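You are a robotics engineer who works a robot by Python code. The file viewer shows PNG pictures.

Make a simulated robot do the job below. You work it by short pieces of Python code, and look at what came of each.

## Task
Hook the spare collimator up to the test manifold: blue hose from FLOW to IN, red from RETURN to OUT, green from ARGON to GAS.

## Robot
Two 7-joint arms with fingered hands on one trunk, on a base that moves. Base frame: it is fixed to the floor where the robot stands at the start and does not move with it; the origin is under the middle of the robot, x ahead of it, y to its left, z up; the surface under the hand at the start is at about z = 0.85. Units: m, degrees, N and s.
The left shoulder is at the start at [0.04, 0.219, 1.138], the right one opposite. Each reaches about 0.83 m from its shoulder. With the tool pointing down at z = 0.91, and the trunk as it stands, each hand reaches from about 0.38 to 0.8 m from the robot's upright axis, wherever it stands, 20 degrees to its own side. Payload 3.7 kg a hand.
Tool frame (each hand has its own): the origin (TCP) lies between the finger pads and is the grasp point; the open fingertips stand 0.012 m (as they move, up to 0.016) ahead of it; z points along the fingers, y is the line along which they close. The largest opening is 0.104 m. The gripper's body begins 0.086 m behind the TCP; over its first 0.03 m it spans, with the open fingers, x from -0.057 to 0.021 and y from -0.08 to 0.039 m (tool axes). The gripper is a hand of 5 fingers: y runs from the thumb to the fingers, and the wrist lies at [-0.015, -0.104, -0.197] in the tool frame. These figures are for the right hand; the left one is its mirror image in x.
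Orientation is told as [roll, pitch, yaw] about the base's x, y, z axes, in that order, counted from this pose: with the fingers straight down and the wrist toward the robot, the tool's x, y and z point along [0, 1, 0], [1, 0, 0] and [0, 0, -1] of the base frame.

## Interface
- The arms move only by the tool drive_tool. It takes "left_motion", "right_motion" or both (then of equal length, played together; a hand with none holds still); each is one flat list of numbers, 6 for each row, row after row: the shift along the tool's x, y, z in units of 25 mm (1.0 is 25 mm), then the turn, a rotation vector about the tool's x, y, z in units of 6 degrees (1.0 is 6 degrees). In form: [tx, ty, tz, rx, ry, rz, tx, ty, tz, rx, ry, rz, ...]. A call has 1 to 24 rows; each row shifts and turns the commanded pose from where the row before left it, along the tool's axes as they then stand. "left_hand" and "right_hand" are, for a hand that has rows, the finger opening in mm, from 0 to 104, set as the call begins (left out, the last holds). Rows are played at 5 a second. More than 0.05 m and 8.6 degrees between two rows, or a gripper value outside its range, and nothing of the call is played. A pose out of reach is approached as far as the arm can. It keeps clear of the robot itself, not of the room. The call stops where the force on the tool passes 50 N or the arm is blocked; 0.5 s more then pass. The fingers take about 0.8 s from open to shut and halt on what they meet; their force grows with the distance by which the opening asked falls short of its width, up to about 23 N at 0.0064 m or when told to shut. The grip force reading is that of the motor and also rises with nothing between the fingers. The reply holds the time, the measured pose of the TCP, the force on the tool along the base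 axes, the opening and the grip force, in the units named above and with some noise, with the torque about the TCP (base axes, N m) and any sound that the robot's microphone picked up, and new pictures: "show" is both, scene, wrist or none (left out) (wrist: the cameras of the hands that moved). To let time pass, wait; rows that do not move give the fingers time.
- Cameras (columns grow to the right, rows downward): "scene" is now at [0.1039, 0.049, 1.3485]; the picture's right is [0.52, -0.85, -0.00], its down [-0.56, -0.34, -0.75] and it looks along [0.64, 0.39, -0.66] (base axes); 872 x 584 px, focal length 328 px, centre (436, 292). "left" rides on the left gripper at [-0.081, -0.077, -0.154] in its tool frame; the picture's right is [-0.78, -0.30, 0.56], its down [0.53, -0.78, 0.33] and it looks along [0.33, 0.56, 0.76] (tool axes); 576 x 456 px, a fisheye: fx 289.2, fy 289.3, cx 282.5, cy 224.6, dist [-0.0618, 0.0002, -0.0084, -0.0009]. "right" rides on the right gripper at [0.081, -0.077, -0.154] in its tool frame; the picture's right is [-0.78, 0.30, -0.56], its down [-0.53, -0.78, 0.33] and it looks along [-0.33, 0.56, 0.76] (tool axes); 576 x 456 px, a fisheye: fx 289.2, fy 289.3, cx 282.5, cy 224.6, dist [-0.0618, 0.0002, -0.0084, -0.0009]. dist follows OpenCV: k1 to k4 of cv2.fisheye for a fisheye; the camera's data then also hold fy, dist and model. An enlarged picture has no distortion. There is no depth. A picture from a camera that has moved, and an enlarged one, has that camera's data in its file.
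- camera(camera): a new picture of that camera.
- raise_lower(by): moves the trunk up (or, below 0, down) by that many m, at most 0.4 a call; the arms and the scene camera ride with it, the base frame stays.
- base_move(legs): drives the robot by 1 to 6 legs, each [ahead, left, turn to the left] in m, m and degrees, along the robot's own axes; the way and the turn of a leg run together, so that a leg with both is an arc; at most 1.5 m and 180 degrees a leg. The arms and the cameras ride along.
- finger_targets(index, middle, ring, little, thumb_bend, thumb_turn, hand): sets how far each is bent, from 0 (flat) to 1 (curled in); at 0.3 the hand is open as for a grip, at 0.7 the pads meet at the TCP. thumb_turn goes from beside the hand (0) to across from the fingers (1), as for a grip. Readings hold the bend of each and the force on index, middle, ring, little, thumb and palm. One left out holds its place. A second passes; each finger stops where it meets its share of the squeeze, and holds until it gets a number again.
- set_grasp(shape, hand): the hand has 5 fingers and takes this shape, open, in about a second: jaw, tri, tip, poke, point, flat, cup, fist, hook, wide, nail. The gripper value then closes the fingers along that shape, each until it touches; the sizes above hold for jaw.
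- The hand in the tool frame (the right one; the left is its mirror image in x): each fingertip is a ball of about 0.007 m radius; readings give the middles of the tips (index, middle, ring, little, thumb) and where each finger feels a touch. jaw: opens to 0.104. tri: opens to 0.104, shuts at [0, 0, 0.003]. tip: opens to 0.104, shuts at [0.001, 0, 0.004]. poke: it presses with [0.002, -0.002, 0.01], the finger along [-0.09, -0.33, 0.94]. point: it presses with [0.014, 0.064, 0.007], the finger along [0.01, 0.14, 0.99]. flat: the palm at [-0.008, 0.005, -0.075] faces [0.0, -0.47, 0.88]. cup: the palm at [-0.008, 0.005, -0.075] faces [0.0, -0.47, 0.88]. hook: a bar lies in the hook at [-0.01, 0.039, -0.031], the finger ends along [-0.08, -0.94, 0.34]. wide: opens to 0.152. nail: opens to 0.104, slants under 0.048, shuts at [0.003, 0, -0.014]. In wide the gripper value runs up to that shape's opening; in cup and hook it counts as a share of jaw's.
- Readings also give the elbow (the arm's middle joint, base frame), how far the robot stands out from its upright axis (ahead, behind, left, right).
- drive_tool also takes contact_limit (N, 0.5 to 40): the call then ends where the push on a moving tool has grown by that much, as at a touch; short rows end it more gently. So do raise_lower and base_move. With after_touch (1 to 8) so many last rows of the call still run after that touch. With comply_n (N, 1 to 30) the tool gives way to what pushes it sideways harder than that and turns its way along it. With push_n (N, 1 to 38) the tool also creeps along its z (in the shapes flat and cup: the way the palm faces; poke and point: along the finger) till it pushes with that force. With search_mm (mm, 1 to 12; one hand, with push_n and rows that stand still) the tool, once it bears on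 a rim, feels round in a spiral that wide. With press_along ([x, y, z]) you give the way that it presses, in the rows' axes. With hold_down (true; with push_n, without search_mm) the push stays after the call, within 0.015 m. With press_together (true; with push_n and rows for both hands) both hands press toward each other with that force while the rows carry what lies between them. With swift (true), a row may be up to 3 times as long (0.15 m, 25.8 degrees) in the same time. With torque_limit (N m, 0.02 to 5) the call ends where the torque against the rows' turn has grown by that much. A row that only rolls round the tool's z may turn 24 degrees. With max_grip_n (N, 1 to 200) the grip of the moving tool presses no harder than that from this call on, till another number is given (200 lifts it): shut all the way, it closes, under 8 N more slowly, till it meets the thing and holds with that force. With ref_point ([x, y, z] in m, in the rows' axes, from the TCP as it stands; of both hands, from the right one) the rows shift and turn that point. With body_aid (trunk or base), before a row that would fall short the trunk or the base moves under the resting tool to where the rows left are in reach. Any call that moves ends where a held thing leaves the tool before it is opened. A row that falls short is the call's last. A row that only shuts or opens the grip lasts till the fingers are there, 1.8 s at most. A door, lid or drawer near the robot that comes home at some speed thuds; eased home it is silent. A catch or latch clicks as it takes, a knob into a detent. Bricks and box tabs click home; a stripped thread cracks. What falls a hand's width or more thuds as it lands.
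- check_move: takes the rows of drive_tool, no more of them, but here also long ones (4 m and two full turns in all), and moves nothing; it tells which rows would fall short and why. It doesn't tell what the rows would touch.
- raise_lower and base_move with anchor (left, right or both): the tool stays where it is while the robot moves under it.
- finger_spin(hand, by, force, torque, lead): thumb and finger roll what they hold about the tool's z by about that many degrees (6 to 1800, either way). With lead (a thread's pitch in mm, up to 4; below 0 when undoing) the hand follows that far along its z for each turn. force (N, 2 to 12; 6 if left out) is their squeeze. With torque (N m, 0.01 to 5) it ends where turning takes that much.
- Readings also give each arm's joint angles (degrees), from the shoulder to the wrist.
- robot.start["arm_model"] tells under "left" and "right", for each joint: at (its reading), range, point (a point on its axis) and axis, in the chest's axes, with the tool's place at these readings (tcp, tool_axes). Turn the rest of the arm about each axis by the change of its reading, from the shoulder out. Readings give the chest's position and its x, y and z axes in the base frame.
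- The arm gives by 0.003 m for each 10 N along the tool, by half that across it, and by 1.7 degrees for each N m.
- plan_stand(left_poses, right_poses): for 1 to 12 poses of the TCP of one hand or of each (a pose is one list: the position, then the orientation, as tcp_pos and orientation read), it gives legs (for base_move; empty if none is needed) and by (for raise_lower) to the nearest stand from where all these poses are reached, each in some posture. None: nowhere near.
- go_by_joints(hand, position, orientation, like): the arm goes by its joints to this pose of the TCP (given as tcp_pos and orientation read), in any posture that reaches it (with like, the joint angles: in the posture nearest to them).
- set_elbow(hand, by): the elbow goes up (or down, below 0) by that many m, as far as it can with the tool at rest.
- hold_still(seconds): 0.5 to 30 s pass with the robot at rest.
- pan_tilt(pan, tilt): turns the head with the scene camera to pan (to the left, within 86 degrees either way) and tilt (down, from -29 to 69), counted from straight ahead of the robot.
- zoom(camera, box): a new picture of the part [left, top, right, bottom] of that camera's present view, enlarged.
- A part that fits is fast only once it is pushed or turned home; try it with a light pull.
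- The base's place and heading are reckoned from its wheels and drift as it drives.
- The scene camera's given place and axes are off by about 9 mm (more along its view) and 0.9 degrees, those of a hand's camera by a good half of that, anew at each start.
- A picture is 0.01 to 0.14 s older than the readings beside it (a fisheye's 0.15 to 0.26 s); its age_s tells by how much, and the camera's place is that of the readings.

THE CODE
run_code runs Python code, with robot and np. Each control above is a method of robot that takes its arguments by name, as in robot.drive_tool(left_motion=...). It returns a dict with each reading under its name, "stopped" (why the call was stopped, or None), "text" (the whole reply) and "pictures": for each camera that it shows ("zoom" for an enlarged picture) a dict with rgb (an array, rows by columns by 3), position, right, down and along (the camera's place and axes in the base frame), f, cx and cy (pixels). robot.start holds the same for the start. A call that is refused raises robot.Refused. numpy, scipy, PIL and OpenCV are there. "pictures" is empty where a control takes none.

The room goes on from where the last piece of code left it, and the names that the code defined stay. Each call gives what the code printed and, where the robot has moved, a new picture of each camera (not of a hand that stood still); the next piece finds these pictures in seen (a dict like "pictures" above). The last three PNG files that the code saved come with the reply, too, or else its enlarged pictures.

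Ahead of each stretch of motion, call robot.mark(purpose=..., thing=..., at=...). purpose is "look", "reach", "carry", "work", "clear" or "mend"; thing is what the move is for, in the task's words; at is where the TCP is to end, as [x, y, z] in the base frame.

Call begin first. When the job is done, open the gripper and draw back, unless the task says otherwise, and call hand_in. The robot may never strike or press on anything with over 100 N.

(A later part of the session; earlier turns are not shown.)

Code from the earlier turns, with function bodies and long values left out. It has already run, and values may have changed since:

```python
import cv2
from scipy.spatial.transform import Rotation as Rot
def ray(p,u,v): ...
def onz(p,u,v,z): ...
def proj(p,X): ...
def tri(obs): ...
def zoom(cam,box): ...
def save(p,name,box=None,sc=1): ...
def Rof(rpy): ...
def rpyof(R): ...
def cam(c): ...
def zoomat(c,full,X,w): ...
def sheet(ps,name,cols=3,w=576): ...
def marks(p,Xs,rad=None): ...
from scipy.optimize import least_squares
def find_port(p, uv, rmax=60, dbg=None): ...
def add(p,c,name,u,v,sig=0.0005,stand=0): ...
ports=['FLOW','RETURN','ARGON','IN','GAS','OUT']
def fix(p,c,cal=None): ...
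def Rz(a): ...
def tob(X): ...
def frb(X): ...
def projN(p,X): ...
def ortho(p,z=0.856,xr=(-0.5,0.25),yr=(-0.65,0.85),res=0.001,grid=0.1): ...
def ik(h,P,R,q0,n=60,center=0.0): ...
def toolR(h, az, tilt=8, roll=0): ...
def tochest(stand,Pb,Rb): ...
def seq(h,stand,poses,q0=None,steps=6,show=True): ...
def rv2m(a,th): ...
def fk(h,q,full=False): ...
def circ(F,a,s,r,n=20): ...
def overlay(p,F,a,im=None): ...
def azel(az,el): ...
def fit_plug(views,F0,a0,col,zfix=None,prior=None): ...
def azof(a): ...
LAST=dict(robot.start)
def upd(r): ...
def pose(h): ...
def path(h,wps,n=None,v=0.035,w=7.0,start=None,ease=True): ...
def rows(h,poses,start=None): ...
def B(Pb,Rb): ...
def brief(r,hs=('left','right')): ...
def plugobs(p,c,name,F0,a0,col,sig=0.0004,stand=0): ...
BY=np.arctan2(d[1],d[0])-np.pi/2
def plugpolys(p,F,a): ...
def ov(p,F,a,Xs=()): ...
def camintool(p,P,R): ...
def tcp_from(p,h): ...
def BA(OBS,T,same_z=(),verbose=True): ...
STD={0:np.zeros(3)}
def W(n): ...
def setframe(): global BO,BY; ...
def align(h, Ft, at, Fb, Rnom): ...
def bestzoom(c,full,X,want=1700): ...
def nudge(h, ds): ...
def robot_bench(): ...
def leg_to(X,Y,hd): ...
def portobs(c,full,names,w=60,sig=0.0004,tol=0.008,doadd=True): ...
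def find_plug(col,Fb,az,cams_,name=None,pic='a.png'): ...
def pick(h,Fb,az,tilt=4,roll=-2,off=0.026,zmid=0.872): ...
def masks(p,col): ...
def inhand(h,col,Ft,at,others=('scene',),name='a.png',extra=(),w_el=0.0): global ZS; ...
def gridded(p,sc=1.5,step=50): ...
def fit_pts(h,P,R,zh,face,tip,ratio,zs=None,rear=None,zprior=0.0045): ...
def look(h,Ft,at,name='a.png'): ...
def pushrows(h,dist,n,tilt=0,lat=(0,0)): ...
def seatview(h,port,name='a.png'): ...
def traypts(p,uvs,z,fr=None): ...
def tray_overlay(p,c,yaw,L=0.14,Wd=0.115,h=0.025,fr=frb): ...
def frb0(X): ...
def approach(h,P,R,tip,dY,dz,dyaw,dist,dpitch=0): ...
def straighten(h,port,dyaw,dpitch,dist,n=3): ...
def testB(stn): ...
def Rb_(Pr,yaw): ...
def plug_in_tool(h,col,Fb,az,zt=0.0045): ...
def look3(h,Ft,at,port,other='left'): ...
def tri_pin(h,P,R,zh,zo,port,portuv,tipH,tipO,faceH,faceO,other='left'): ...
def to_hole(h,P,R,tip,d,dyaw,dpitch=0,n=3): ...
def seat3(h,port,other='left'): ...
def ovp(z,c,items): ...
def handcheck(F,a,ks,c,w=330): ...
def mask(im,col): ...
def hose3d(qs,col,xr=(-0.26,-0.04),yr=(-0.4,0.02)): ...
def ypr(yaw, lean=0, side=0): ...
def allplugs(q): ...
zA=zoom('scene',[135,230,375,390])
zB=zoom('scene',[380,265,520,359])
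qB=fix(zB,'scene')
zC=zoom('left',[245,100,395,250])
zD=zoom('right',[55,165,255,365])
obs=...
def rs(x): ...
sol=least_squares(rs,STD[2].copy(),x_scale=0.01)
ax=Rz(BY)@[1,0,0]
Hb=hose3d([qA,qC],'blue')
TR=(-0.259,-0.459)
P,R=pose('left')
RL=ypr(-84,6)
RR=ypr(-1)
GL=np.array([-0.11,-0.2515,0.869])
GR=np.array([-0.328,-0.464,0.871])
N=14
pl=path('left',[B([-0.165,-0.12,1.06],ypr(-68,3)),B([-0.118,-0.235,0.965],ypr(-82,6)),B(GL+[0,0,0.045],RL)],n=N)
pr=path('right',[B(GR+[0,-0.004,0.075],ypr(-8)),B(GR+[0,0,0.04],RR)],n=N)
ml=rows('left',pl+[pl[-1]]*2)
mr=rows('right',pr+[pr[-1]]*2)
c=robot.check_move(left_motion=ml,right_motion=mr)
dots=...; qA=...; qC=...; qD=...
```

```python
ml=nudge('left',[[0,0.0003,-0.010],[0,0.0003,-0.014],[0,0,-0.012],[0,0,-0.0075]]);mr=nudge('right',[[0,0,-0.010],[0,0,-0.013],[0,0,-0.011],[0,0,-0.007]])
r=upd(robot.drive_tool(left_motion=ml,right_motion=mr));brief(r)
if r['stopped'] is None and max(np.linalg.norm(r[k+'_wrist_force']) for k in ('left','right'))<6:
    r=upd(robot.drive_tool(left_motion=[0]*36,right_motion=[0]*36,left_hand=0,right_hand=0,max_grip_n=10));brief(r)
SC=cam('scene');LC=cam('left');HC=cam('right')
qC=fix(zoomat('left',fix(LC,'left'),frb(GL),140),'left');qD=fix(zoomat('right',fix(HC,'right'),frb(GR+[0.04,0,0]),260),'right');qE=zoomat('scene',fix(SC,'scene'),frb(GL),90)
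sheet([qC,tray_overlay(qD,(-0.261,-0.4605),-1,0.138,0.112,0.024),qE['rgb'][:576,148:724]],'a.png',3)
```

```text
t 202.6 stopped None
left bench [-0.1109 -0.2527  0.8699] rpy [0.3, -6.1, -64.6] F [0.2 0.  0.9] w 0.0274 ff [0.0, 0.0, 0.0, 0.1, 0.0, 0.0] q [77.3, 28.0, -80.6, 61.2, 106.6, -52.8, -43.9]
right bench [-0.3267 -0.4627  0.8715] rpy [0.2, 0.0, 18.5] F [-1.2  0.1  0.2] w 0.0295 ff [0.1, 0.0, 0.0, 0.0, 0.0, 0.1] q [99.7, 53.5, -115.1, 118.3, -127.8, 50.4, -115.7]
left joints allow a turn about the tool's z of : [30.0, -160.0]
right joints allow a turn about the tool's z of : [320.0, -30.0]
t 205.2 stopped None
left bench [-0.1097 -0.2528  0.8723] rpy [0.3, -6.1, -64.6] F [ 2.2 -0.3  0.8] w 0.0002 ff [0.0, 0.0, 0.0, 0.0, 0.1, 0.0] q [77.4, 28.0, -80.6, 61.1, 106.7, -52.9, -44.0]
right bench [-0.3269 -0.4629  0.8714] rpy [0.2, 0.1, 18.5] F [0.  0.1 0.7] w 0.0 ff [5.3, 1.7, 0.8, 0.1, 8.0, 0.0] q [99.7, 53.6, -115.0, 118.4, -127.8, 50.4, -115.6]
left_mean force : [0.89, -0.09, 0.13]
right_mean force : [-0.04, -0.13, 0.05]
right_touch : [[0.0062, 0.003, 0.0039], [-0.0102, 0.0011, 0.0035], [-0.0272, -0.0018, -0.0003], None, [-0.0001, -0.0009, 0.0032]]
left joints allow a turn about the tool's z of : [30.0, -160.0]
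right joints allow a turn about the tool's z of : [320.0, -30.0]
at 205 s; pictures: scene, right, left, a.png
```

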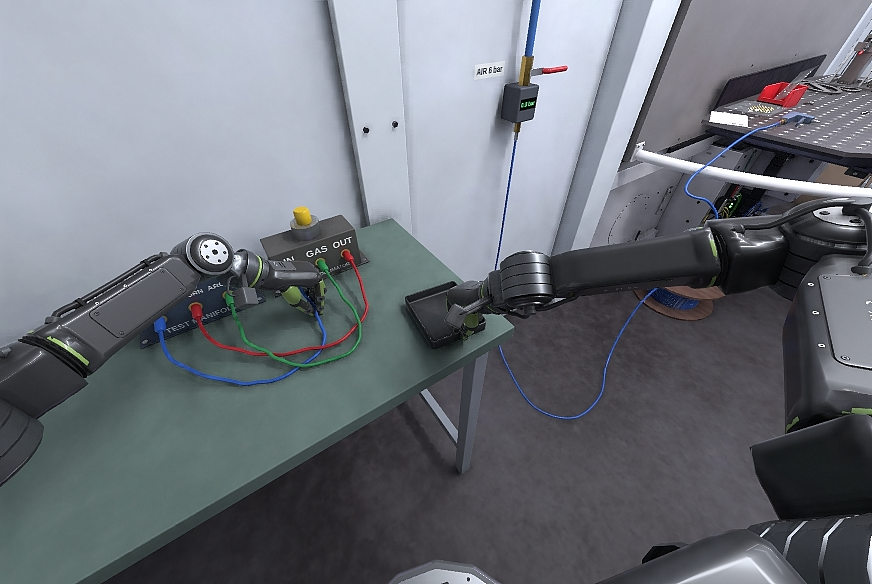

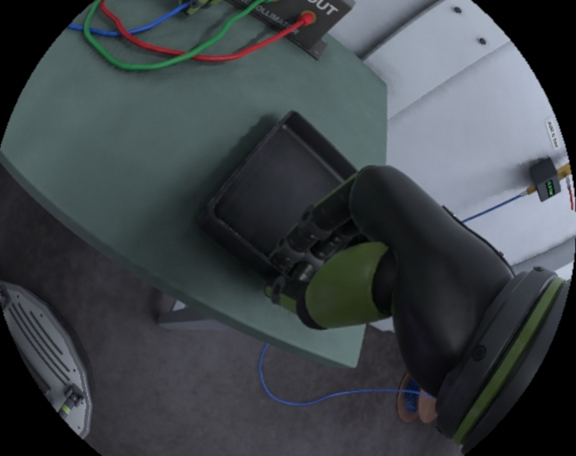

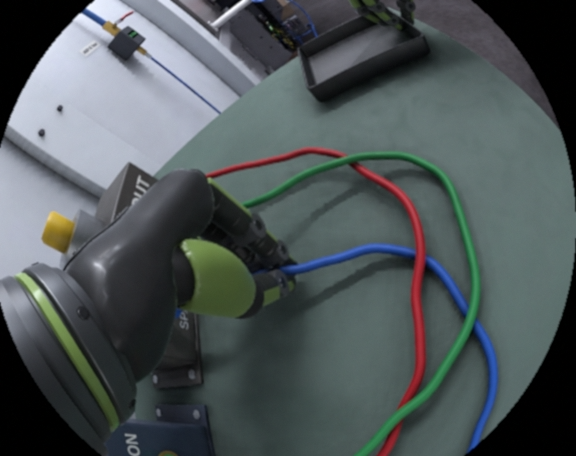

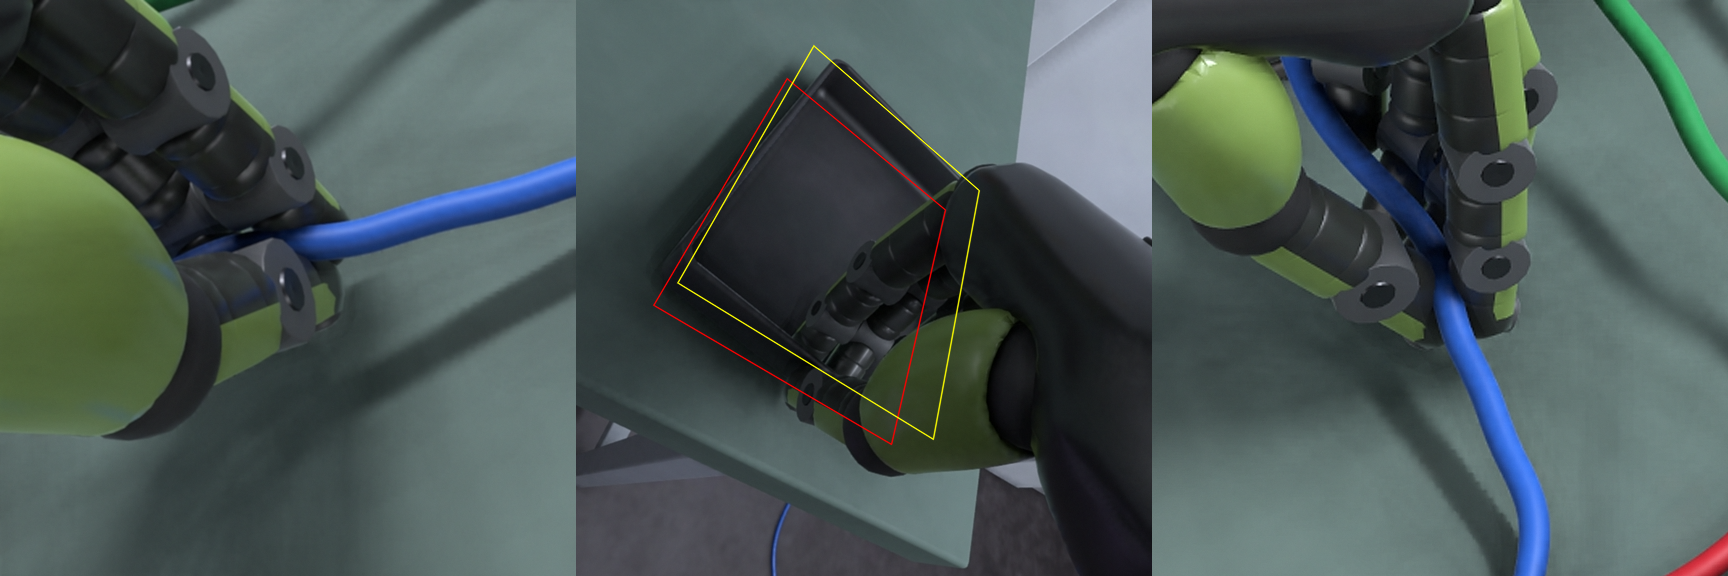

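```python
def Ry(d): return Rot.from_rotvec([0,np.radians(d),0]).as_matrix()
PL0,RL0=pose('left')
tg=B([-0.106,-0.2525,0.932],Ry(16)@RL)
pl=path('left',[tg],n=7)
ml=rows('left',pl+[tg]*2)
c=robot.check_move(left_motion=ml);print(c['text'])
if 'every row is in reach' in c['text']:
    robot.mark(purpose='mend',thing='hose loops: lift them to let the black tray back under',at=[float(x) for x in np.round(tg[0],3)])
    r=upd(robot.drive_tool(left_motion=ml));brief(r)
def hoses():
    SC=cam('scene');HC=cam('right');LC=cam('left')
    qA=fix(zoom('scene',[150,200,450,400]),'scene');zD=zoomat('right',fix(HC,'right'),frb([-0.18,-0.25,0.9]),240);qD=fix(zD,'right');qC=fix(zoomat('left',fix(LC,'left'),frb([-0.18,-0.26,0.9]),330),'left')
    return qA,qD,qC
qA,qD,qC=hoses();sheet([qA,qD],'a.png',2)
for col in ('blue','red','green'):
    Hh=hose3d([qA,qC],col)
    print(col,[ (round(y,2),np.round(np.median(Hh[(abs(Hh[:,1]-y)<0.003)&(Hh[:,0]<-0.12)],0)[[0,2]],3).tolist()) for y in np.arange(-0.14,-0.38,-0.03) if ((abs(Hh[:,1]-y)<0.003)&(Hh[:,0]<-0.12)).any()])
```

```text
every row is in reach
left fingertips at the last pose, as now bent (base frame): [[0.621, -0.267, 0.928], [0.635, -0.257, 0.924], [0.651, -0.25, 0.922], [0.668, -0.244, 0.93], [0.623, -0.258, 0.927]]
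t 207.1 stopped None
left bench [-0.1059 -0.2531  0.9271] rpy [-16.9, -4.0, -63.4] F [ 4.9 -0.5 -9.8] w 0.0002 ff [0.0, 0.0, 0.0, 0.0, 0.1, 0.0] q [83.0, 16.9, -74.9, 34.5, 116.8, -75.9, -47.8]
right bench [-0.3275 -0.4624  0.8714] rpy [0.2, 0.1, 18.5] F [1.  0.1 0.4] w 0.0006 ff [6.3, 1.9, 0.6, 0.1, 8.4, 0.0] q [99.8, 53.8, -115.0, 118.8, -128.0, 50.6, -115.4]
left_mean force : [5.45, 0.85, -10.0]
right_mean force : [-0.08, 0.06, -0.07]
right_touch : [[0.0072, 0.0023, 0.0046], [-0.0107, -0.0005, 0.0033], [-0.0279, -0.0003, 0.0], None, [-0.0006, -0.0016, 0.002]]
left joints allow a turn about the tool's z of : [0.0, -130.0]
blue [(np.float64(-0.14), [-0.196, 0.855]), (np.float64(-0.2), [-0.194, 0.87]), (np.float64(-0.23), [-0.188, 0.885])]
red [(np.float64(-0.17), [-0.177, 0.883]), (np.float64(-0.2), [-0.184, 0.883]), (np.float64(-0.23), [-0.2, 0.885]), (np.float64(-0.26), [-0.206, 0.881]), (np.float64(-0.29), [-0.2, 0.877])]
green [(np.float64(-0.14), [-0.152, 0.887]), (np.float64(-0.17), [-0.2, 0.881]), (np.float64(-0.2), [-0.226, 0.875]), (np.float64(-0.23), [-0.232, 0.873]), (np.float64(-0.26), [-0.24, 0.871])]
at 207 s; pictures: scene, left, a.png
```

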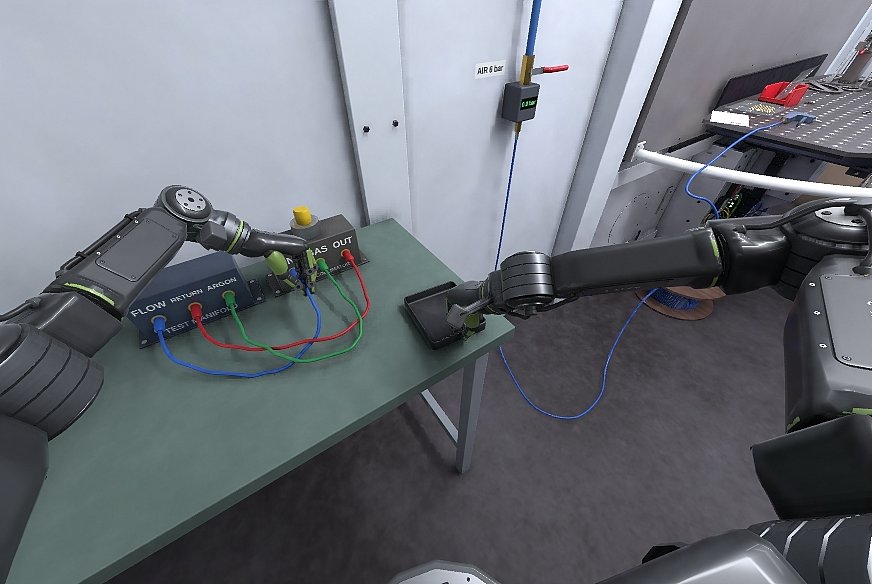

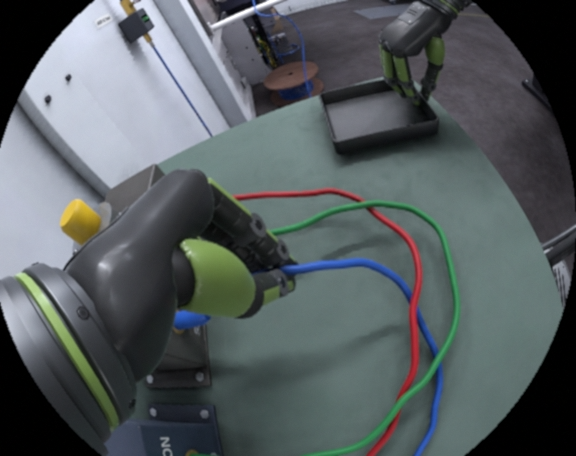

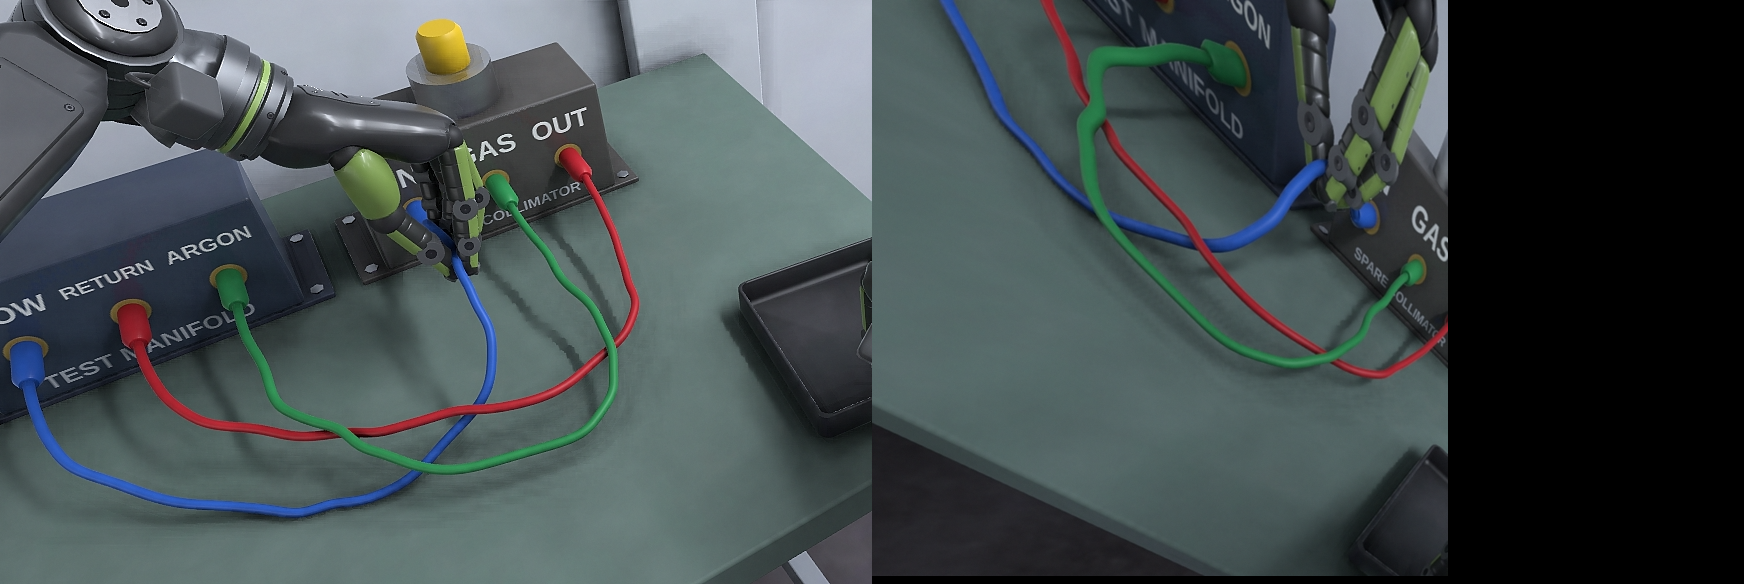

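```python
print(LAST['left_gripper_force'],LAST['left_bend'])
r=upd(robot.drive_tool(left_motion=nudge('left',[[0.001,0,-0.005],[0,0,-0.004],[0,0,0],[0,0,0]]),left_hand=3.5));brief(r,['left']);print(r['left_gripper_force'],r['left_bend'])
SC=cam('scene');LC=cam('left');HC=cam('right');P,R=pose('left')
sheet([zoomat('left',fix(LC,'left'),P,200),zoomat('right',fix(HC,'right'),P,90),zoomat('scene',fix(SC,'scene'),P+[0.02,0,0],80)['rgb'][:576,148:724]],'a.png',3)
```

```text
10.0 [0.71, 0.72, 0.72, 0.7, 0.7, 1.0]
t 208.9 stopped None
left bench [-0.1044 -0.2535  0.9218] rpy [-15.9, -4.3, -63.4] F [ 0.1  0.3 -0.6] w 0.0027 ff [0.0, 0.1, 0.1, 0.0, 0.0, 0.0] q [82.4, 16.6, -74.7, 34.0, 116.3, -75.1, -49.0]
left_mean force : [-0.01, -0.3, -0.22]
right_mean force : [-0.22, -0.01, 0.09]
right_touch : [[0.0069, 0.0007, 0.0037], [-0.0108, 0.0004, 0.0032], [-0.0269, -0.0016, 0.0001], None, [-0.0017, -0.0015, 0.0035]]
left joints allow a turn about the tool's z of : [0.0, -130.0]
0.0 [0.68, 0.69, 0.68, 0.69, 0.69, 1.0]
at 209 s; pictures: scene, left, a.png
```

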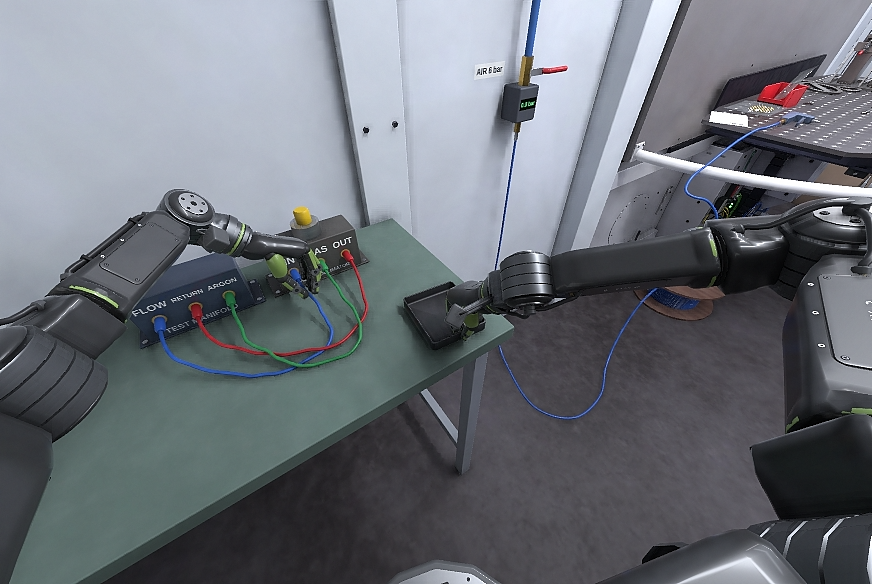

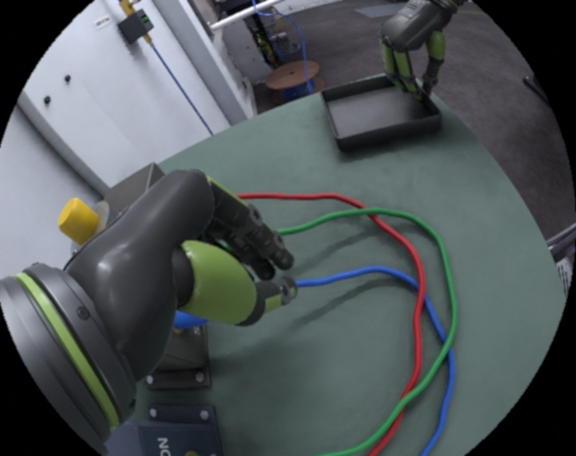

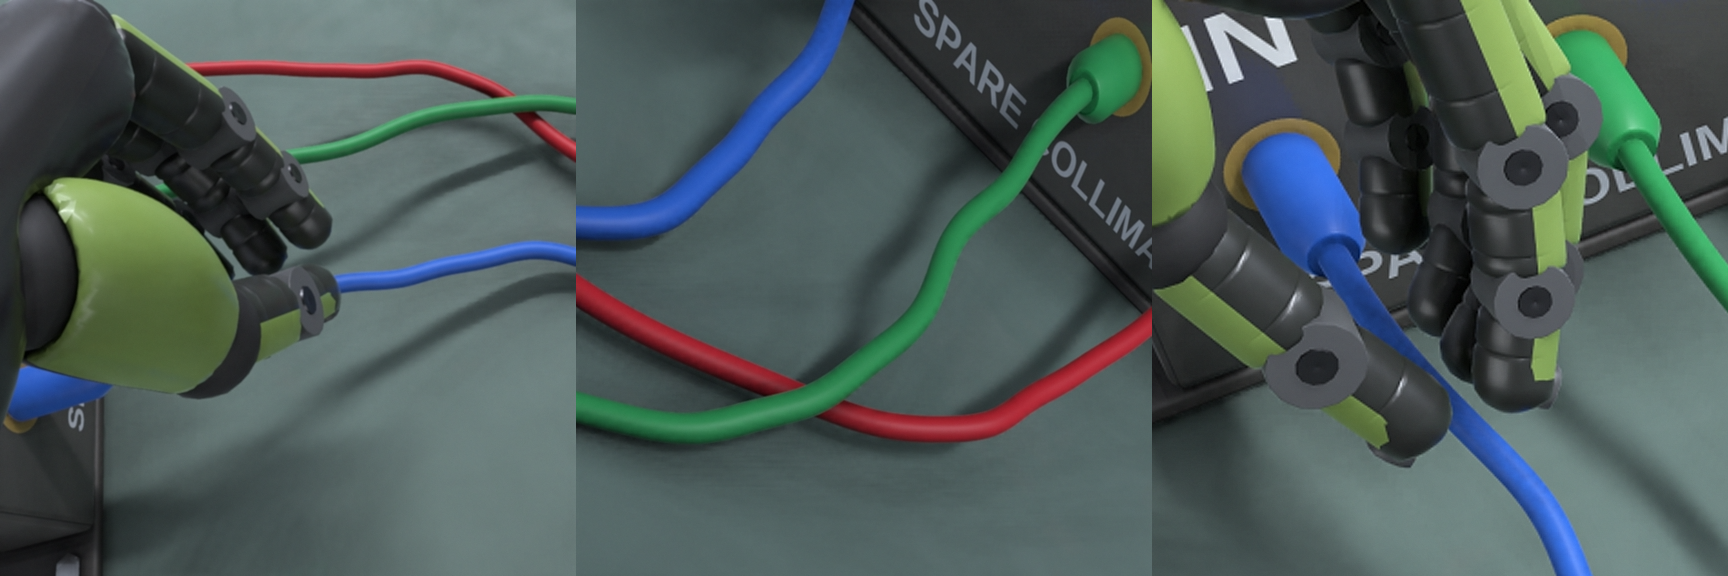

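```python
SC=cam('scene');LC=cam('left');HC=cam('right')
qA=fix(zoom('scene',[215,280,395,400]),'scene');qC=fix(zoomat('left',fix(LC,'left'),frb([-0.2,-0.23,0.87]),260),'left');qD=fix(zoomat('right',fix(HC,'right'),frb([-0.2,-0.22,0.87]),200),'right')
HH={}
for col in ('blue','red','green'):
    Hh=hose3d([qA,qC],col);HH[col]=Hh
    print(col,[ (round(float(y),2),np.round(np.median(Hh[(abs(Hh[:,1]-y)<0.003)&(Hh[:,0]<-0.14)],0)[[0,2]],3).tolist()) for y in np.arange(-0.12,-0.36,-0.02) if ((abs(Hh[:,1]-y)<0.003)&(Hh[:,0]<-0.14)).any()])
o1=ortho(qC,0.861,(-0.28,-0.08),(-0.38,-0.1),0.0004,0.02);o2=ortho(qA,0.861,(-0.28,-0.08),(-0.38,-0.1),0.0004,0.02)
sheet([o1,o2],'a.png',2)
zi=zoomat('scene',fix(SC,'scene'),W('IN')-0.015*ax,40);qi=fix(zi,'scene')
zl=zoomat('left',fix(LC,'left'),W('IN')-0.015*ax,90)
sheet([allplugs(qi)[:576,148:724],zl],'b.png',2)
```

```text
blue [(-0.12, [-0.192, 0.857]), (-0.14, [-0.202, 0.857]), (-0.16, [-0.208, 0.857]), (-0.2, [-0.206, 0.855]), (-0.22, [-0.204, 0.855]), (-0.24, [-0.196, 0.858]), (-0.26, [-0.16, 0.865])]
red [(-0.12, [-0.146, 0.873]), (-0.16, [-0.174, 0.867]), (-0.18, [-0.184, 0.863]), (-0.2, [-0.188, 0.861]), (-0.22, [-0.198, 0.861]), (-0.24, [-0.206, 0.861]), (-0.26, [-0.208, 0.861]), (-0.28, [-0.202, 0.861]), (-0.3, [-0.191, 0.861]), (-0.34, [-0.164, 0.869])]
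green [(-0.14, [-0.156, 0.877]), (-0.16, [-0.188, 0.867]), (-0.18, [-0.212, 0.862]), (-0.2, [-0.224, 0.857]), (-0.22, [-0.228, 0.857]), (-0.24, [-0.232, 0.856]), (-0.26, [-0.236, 0.855]), (-0.28, [-0.232, 0.857]), (-0.3, [-0.216, 0.861]), (-0.32, [-0.153, 0.871])]
at 209 s; pictures: a.png, b.png
```

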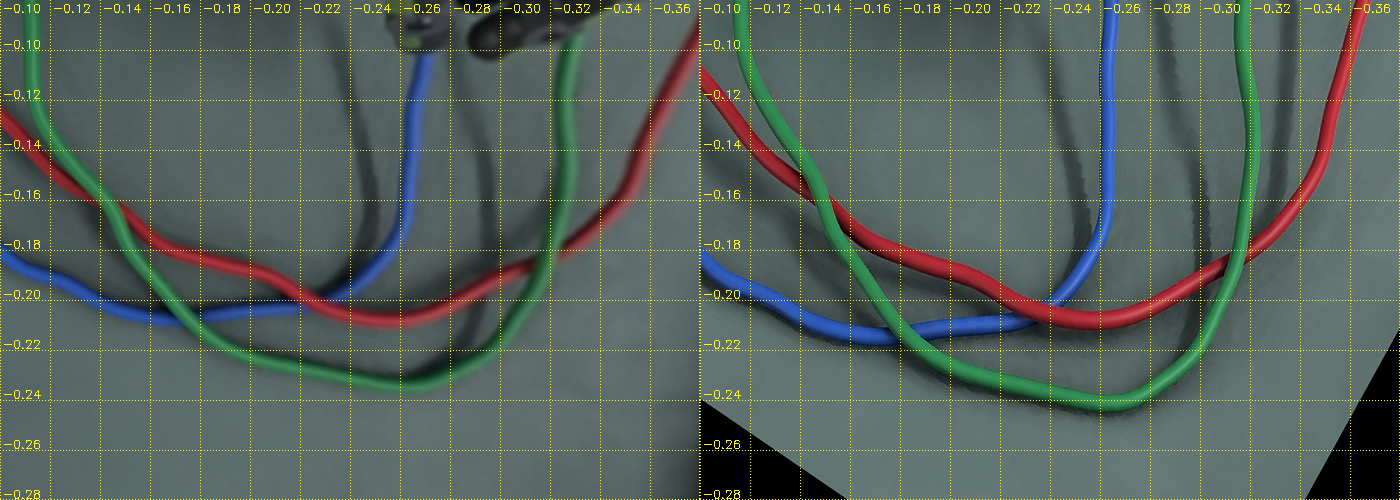

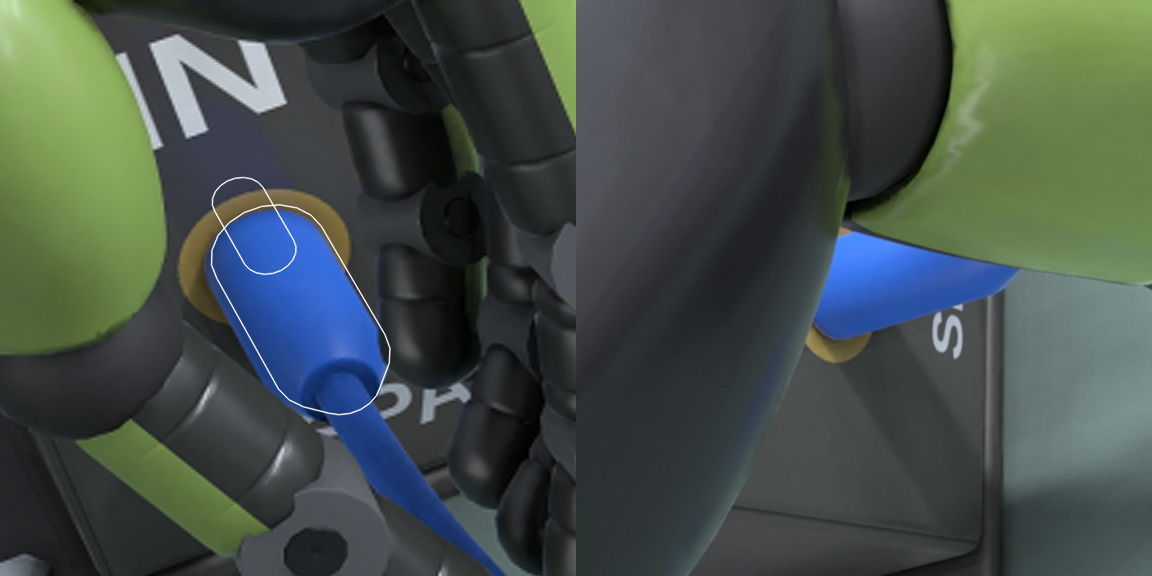

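```python
GL=np.array([-0.211,-0.214,0.864]);RL=ypr(-15,0)
rb=robot_bench();stand=(rb[0],rb[1],rb[2],LAST['chest position'][2])
o=seq('left',stand,[('over',GL+[0,0,0.05],RL),('grasp',GL,RL),('lift',[-0.16,-0.208,0.99],ypr(-22,-22))],LAST['left_joint angles'])
pl=path('left',[B([-0.135,-0.245,0.945],ypr(-66,3,0)),B(GL+[0.008,-0.003,0.06],ypr(-22,0)),B(GL+[0,0,0.03],RL)],v=0.03,w=7.5)
ml=rows('left',pl+[pl[-1]]*2);print(len(ml)/6)
c=robot.check_move(left_motion=ml);print(c['text'])
if 'every row is in reach' in c['text']:
    robot.mark(purpose='mend',thing='hose loops: take all three at their front, to lift them for the black tray',at=[float(x) for x in np.round(frb(GL),3)])
    r=upd(robot.drive_tool(left_motion=ml,left_hand=50));brief(r)
    SC=cam('scene');LC=cam('left');HC=cam('right')
    qC=fix(zoomat('left',fix(LC,'left'),frb(GL),200),'left');qD=fix(zoomat('right',fix(HC,'right'),frb(GL),110),'right');qA=fix(zoomat('scene',fix(SC,'scene'),frb(GL),120),'scene')
    P,R=tcp_from(LC,'left');tips=(np.array(r['left_fingertips'])-pose('left')[0])@pose('left')[1];print(np.round(tips,3))
    Xs=[(P+R@t)*[1,1,0]+[0,0,0.859] for t in tips]
    sheet([dots(qC,Xs),dots(qD,Xs),dots(qA,Xs)[:576,148:724]],'a.png',3)
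```

```text
over       err 0.000 margin  35.8 [  94.   33. -100.  108.   54.  -76.   85.] elbow [-0.32  0.12  1.15]
grasp      err 0.000 margin  37.3 [  89.   33. -103.  107.   47.  -73.   88.] elbow [-0.31  0.11  1.13]
lift       err 0.000 margin  32.0 [101.  25. -93.  73.  89. -83.  44.] elbow [-0.31  0.07  1.19]
14.0
every row is in reach
left fingertips at the last pose, as now bent (base frame): [[0.523, -0.265, 0.89], [0.522, -0.248, 0.89], [0.522, -0.231, 0.894], [0.522, -0.216, 0.906], [0.504, -0.261, 0.891]]
t 212.4 stopped None
left bench [-0.2119 -0.2132  0.8942] rpy [0.1, 0.4, 4.6] F [-0.6 -0.2  0.8] w 0.0489 ff [0.0, 0.0, 0.0, 0.1, 0.1, 0.1] q [91.3, 33.9, -100.4, 109.5, 50.4, -75.8, 86.7]
right bench [-0.3268 -0.462   0.8708] rpy [0.2, 0.0, 18.5] F [-0.3 -0.4  0.5] w 0.0 ff [5.5, 1.3, 1.9, 0.1, 8.6, 0.0] q [99.1, 53.3, -115.2, 118.0, -128.5, 50.1, -115.3]
left_mean force : [0.11, 0.24, 0.0]
right_mean force : [0.01, 0.29, -0.12]
right_touch : [[0.0069, 0.0019, 0.0039], [-0.0112, 0.0005, 0.0042], [-0.027, -0.0015, -0.0008], None, [-0.0009, -0.0022, 0.003]]
left joints allow a turn about the tool's z of : [210.0, -120.0]
[[ 0.33  -0.49   0.895]
 [ 0.328 -0.473  0.894]
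 [ 0.329 -0.456  0.898]
 [ 0.329 -0.441  0.91 ]
 [ 0.265 -0.488  0.895]]
at 212 s; pictures: scene, left, a.png
```

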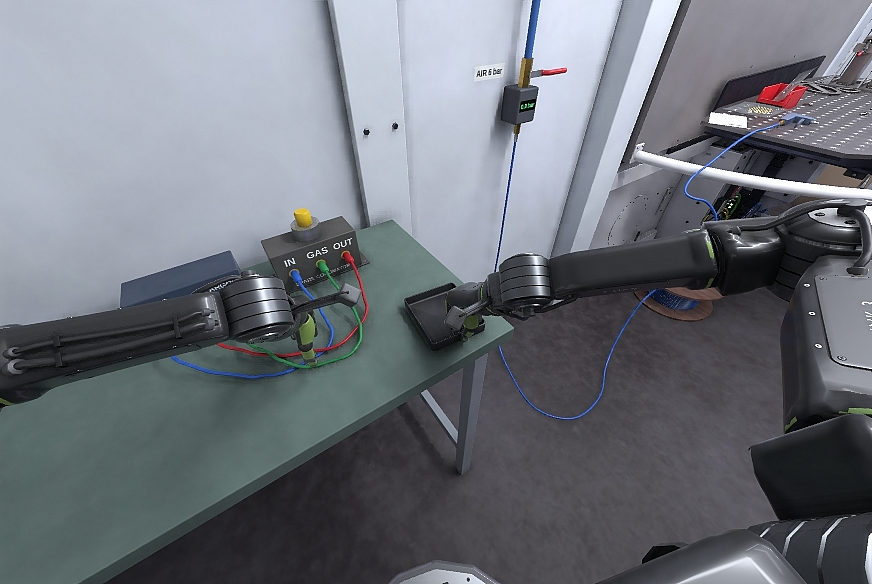

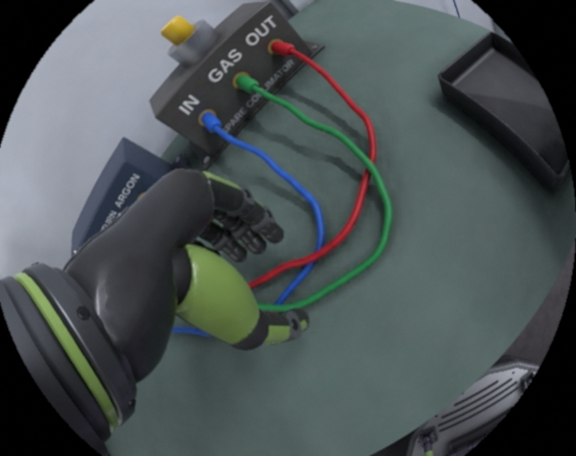

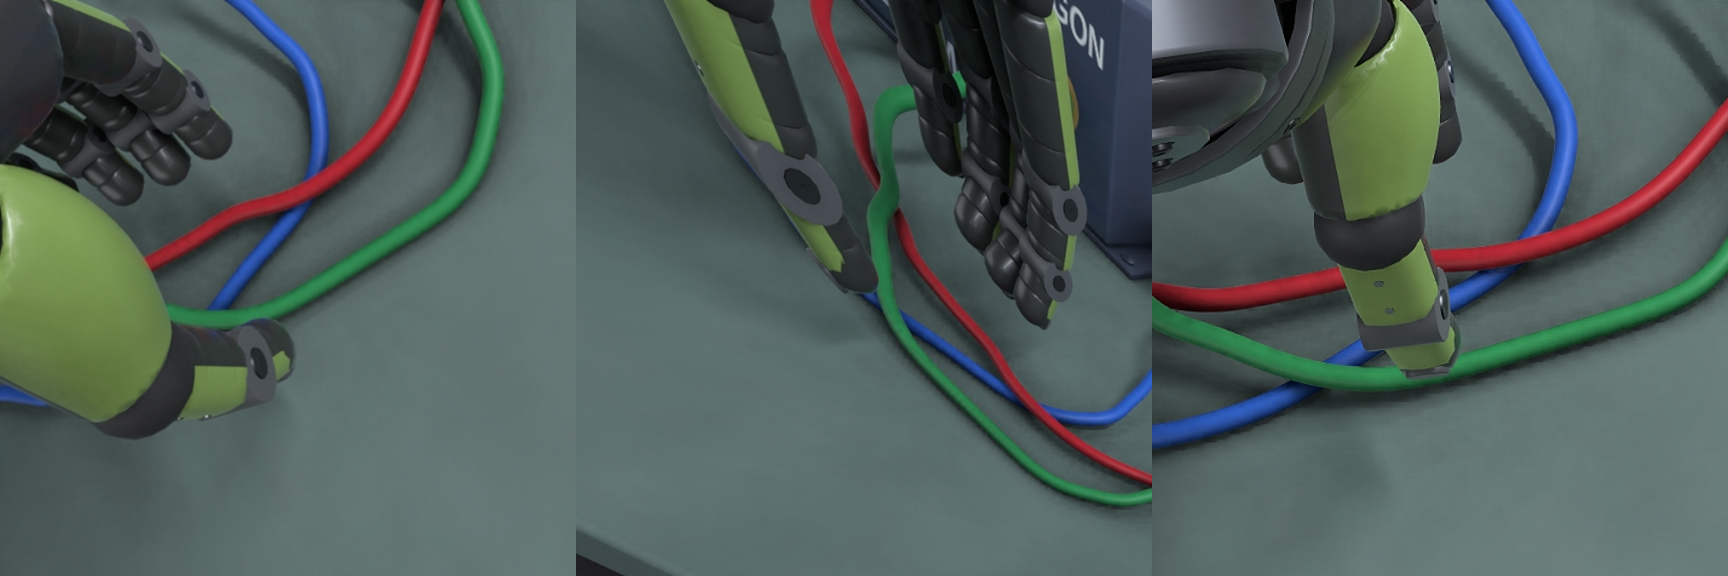

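```python
tips=np.array(LAST['left_fingertips']);Xs=[(P+R@t)*[1,1,0]+[0,0,0.859] for t in tips];print([np.round(tob(x),3) for x in Xs])
sheet([dots(qC,Xs),dots(qD,Xs),dots(qA,Xs)[:576,148:724]],'a.png',3)
```

```text
[array([-0.182, -0.228,  0.859]), array([-0.178, -0.212,  0.859]), array([-0.172, -0.196,  0.859]), array([-0.167, -0.182,  0.859]), array([-0.243, -0.205,  0.859])]
at 212 s; pictures: a.png
```

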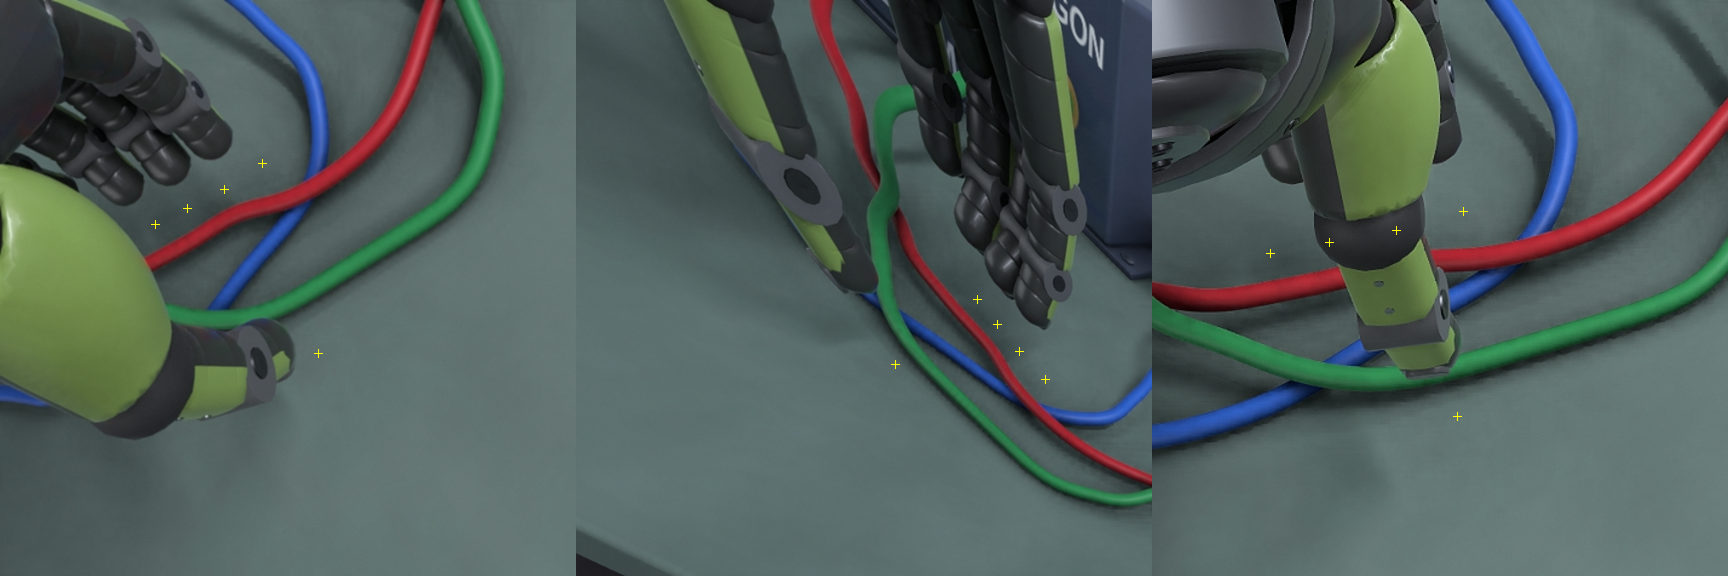

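```python
r=upd(robot.drive_tool(left_motion=nudge('left',[[0.001,0,-0.008],[0.001,0,-0.009],[0,0,-0.006]])))
r=upd(robot.drive_tool(left_motion=nudge('left',[[0,0,-0.003]]*5),contact_limit=4));brief(r,['left'])
r=upd(robot.drive_tool(left_motion=nudge('left',[[0,0,-0.0007]])+[0]*36,left_hand=0,max_grip_n=10));brief(r,['left']);print(r['left_gripper_force'],r['left_bend'])
SC=cam('scene');LC=cam('left');HC=cam('right')
qC=fix(zoomat('left',fix(LC,'left'),frb(GL),140),'left');qD=fix(zoomat('right',fix(HC,'right'),frb(GL),80),'right');qA=fix(zoomat('scene',fix(SC,'scene'),frb(GL),100),'scene')
sheet([qC,qD,qA['rgb'][:576,148:724]],'a.png',3)
```

```text
t 214.9 stopped stopped in row 5 (left hand): the force on the tool changed by as much as was asked; the commanded pose now lies on the row's line, as far along as the tool got
left bench [-0.2105 -0.213   0.8622] rpy [0.1, 0.3, 4.6] F [0.2 0.6 0.7] w 0.0497 ff [0.6, 0.2, 0.1, 0.0, 0.0, 0.1] q [87.4, 33.4, -101.6, 107.9, 46.1, -73.9, 87.9]
left_touch : [[-0.0095, 0.0339, 0.0126], None, None, None, None]
right_touch : [[0.0061, 0.0018, 0.0041], [-0.0099, 0.0002, 0.0036], [-0.0272, -0.0013, -0.0001], None, [-0.0006, -0.0023, 0.0029]]
left joints allow a turn about the tool's z of : [210.0, -120.0]
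stopped in row 5 (left hand) : the force on the tool changed by as much as was asked; the commanded pose now lies on the row's line, as far along as the tool got
t 218.2 stopped None
left bench [-0.2082 -0.2135  0.8633] rpy [0.1, 0.0, 4.6] F [4.1 0.8 4.8] w 0.0 ff [0.1, 0.1, 0.0, 0.0, 0.0, 0.0] q [87.5, 33.5, -101.5, 107.9, 46.1, -73.9, 87.8]
left_mean force : [3.21, 1.37, 3.66]
right_mean force : [-0.01, -0.22, -0.19]
right_touch : [[0.0073, 0.0019, 0.0038], [-0.0099, 0.0, 0.0038], [-0.027, -0.0026, 0.0], None, [0.0, -0.0021, 0.003]]
left joints allow a turn about the tool's z of : [210.0, -120.0]
9.8 [0.67, 0.71, 0.71, 0.72, 0.7, 1.0]
at 218 s; pictures: scene, left, a.png
```

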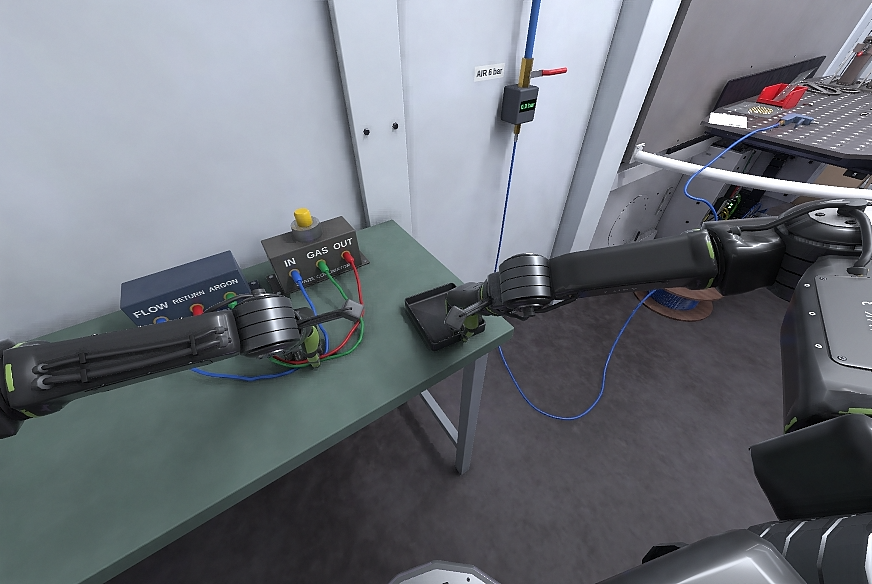

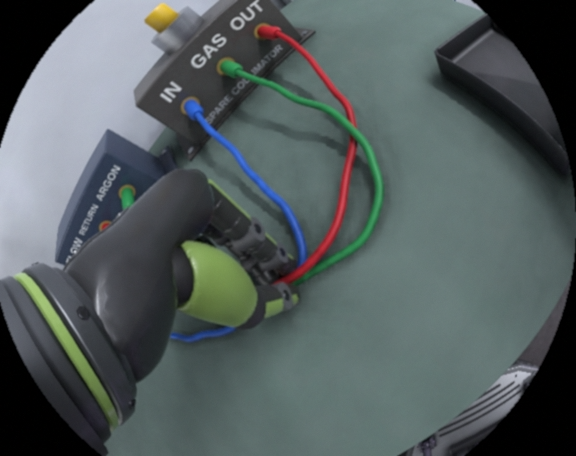

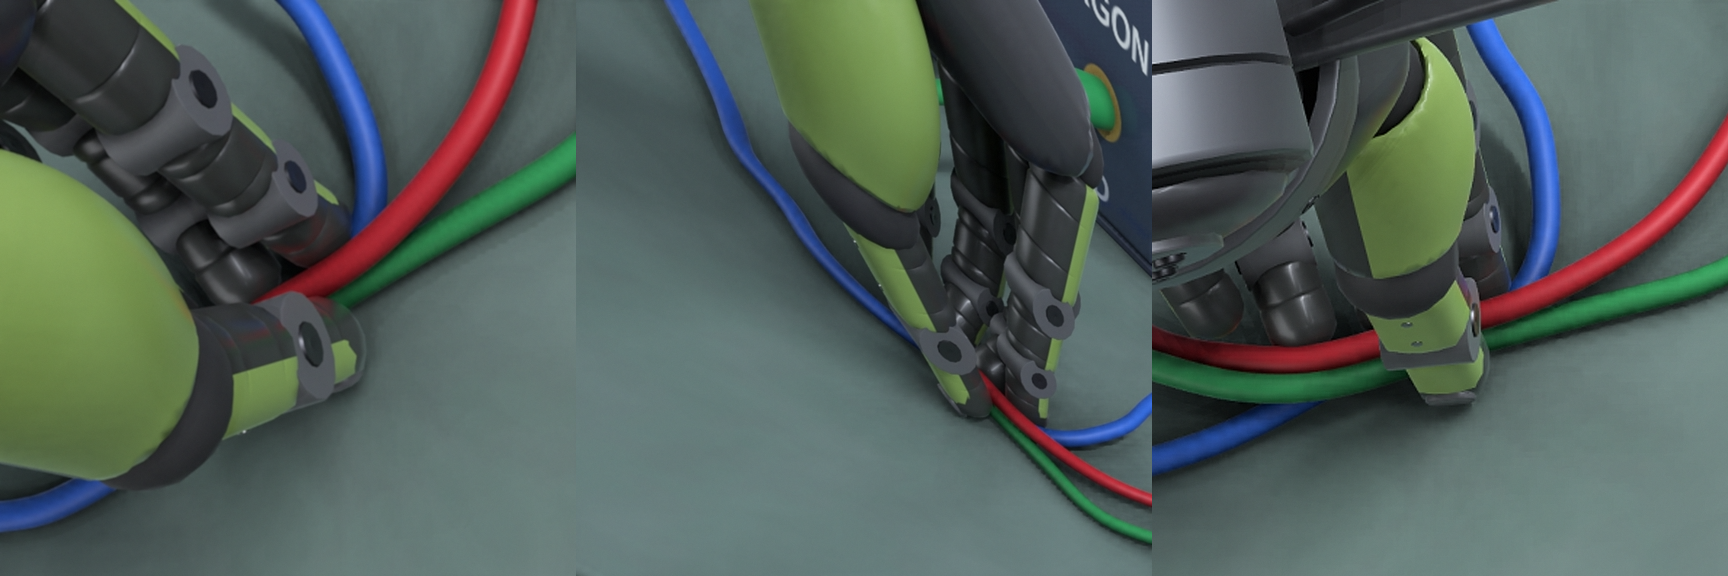

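```python
tg=B([-0.168,-0.208,0.975],ypr(-20,-20))
pl=path('left',[B([-0.203,-0.212,0.905],ypr(-16,-6)),tg],n=9)
ml=rows('left',pl+[tg]*2)
c=robot.check_move(left_motion=ml);print(c['text'])
if 'every row is in reach' in c['text']:
    robot.mark(purpose='mend',thing='hose loops: lift them to let the black tray back under',at=[float(x) for x in np.round(tg[0],3)])
    r=upd(robot.drive_tool(left_motion=ml));brief(r)
qA,qD,qC=hoses();sheet([qA,qD],'a.png',2)
for col in ('blue','red','green'):
    Hh=hose3d([qA,qD],col)
    print(col,[ (round(float(y),2),np.round(np.median(Hh[(abs(Hh[:,1]-y)<0.003)&(Hh[:,0]<-0.12)],0)[[0,2]],3).tolist()) for y in np.arange(-0.11,-0.38,-0.03) if ((abs(Hh[:,1]-y)<0.003)&(Hh[:,0]<-0.12)).any()])
```

```text
every row is in reach
left fingertips at the last pose, as now bent (base frame): [[0.555, -0.248, 0.968], [0.555, -0.23, 0.968], [0.555, -0.213, 0.971], [0.558, -0.199, 0.984], [0.537, -0.24, 0.974]]
t 220.6 stopped None
left bench [-0.1699 -0.2088  0.9731] rpy [-0.3, 20.3, -0.5] F [-0.4 -1.1  0. ] w 0.0 ff [0.0, 0.0, 0.1, 0.1, 0.0, 0.0] q [97.7, 28.3, -91.4, 81.2, 83.4, -82.6, 51.6]
right bench [-0.3269 -0.4621  0.8708] rpy [0.2, 0.0, 18.5] F [0.  0.6 0.2] w 0.0 ff [5.8, 1.9, 1.2, 0.0, 9.0, 0.0] q [99.1, 53.3, -115.2, 118.1, -128.5, 50.1, -115.3]
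left_mean force : [-0.06, 0.03, -0.44]
right_mean force : [0.14, 0.1, -0.22]
right_touch : [[0.0073, 0.0007, 0.0028], [-0.0098, -0.0013, 0.0028], [-0.0267, -0.0024, -0.0001], None, [-0.0004, -0.0023, 0.0034]]
left joints allow a turn about the tool's z of : [90.0, -90.0]
blue [(-0.11, [-0.196, 0.859]), (-0.14, [-0.212, 0.861]), (-0.17, [-0.228, 0.869]), (-0.2, [-0.216, 0.859]), (-0.23, [-0.209, 0.861])]
red [(-0.23, [-0.176, 0.967]), (-0.26, [-0.182, 0.957]), (-0.29, [-0.186, 0.947]), (-0.32, [-0.164, 0.925])]
green [(-0.2, [-0.189, 0.948]), (-0.23, [-0.209, 0.957]), (-0.26, [-0.226, 0.959]), (-0.29, [-0.21, 0.951])]
at 221 s; pictures: scene, left, a.png
```

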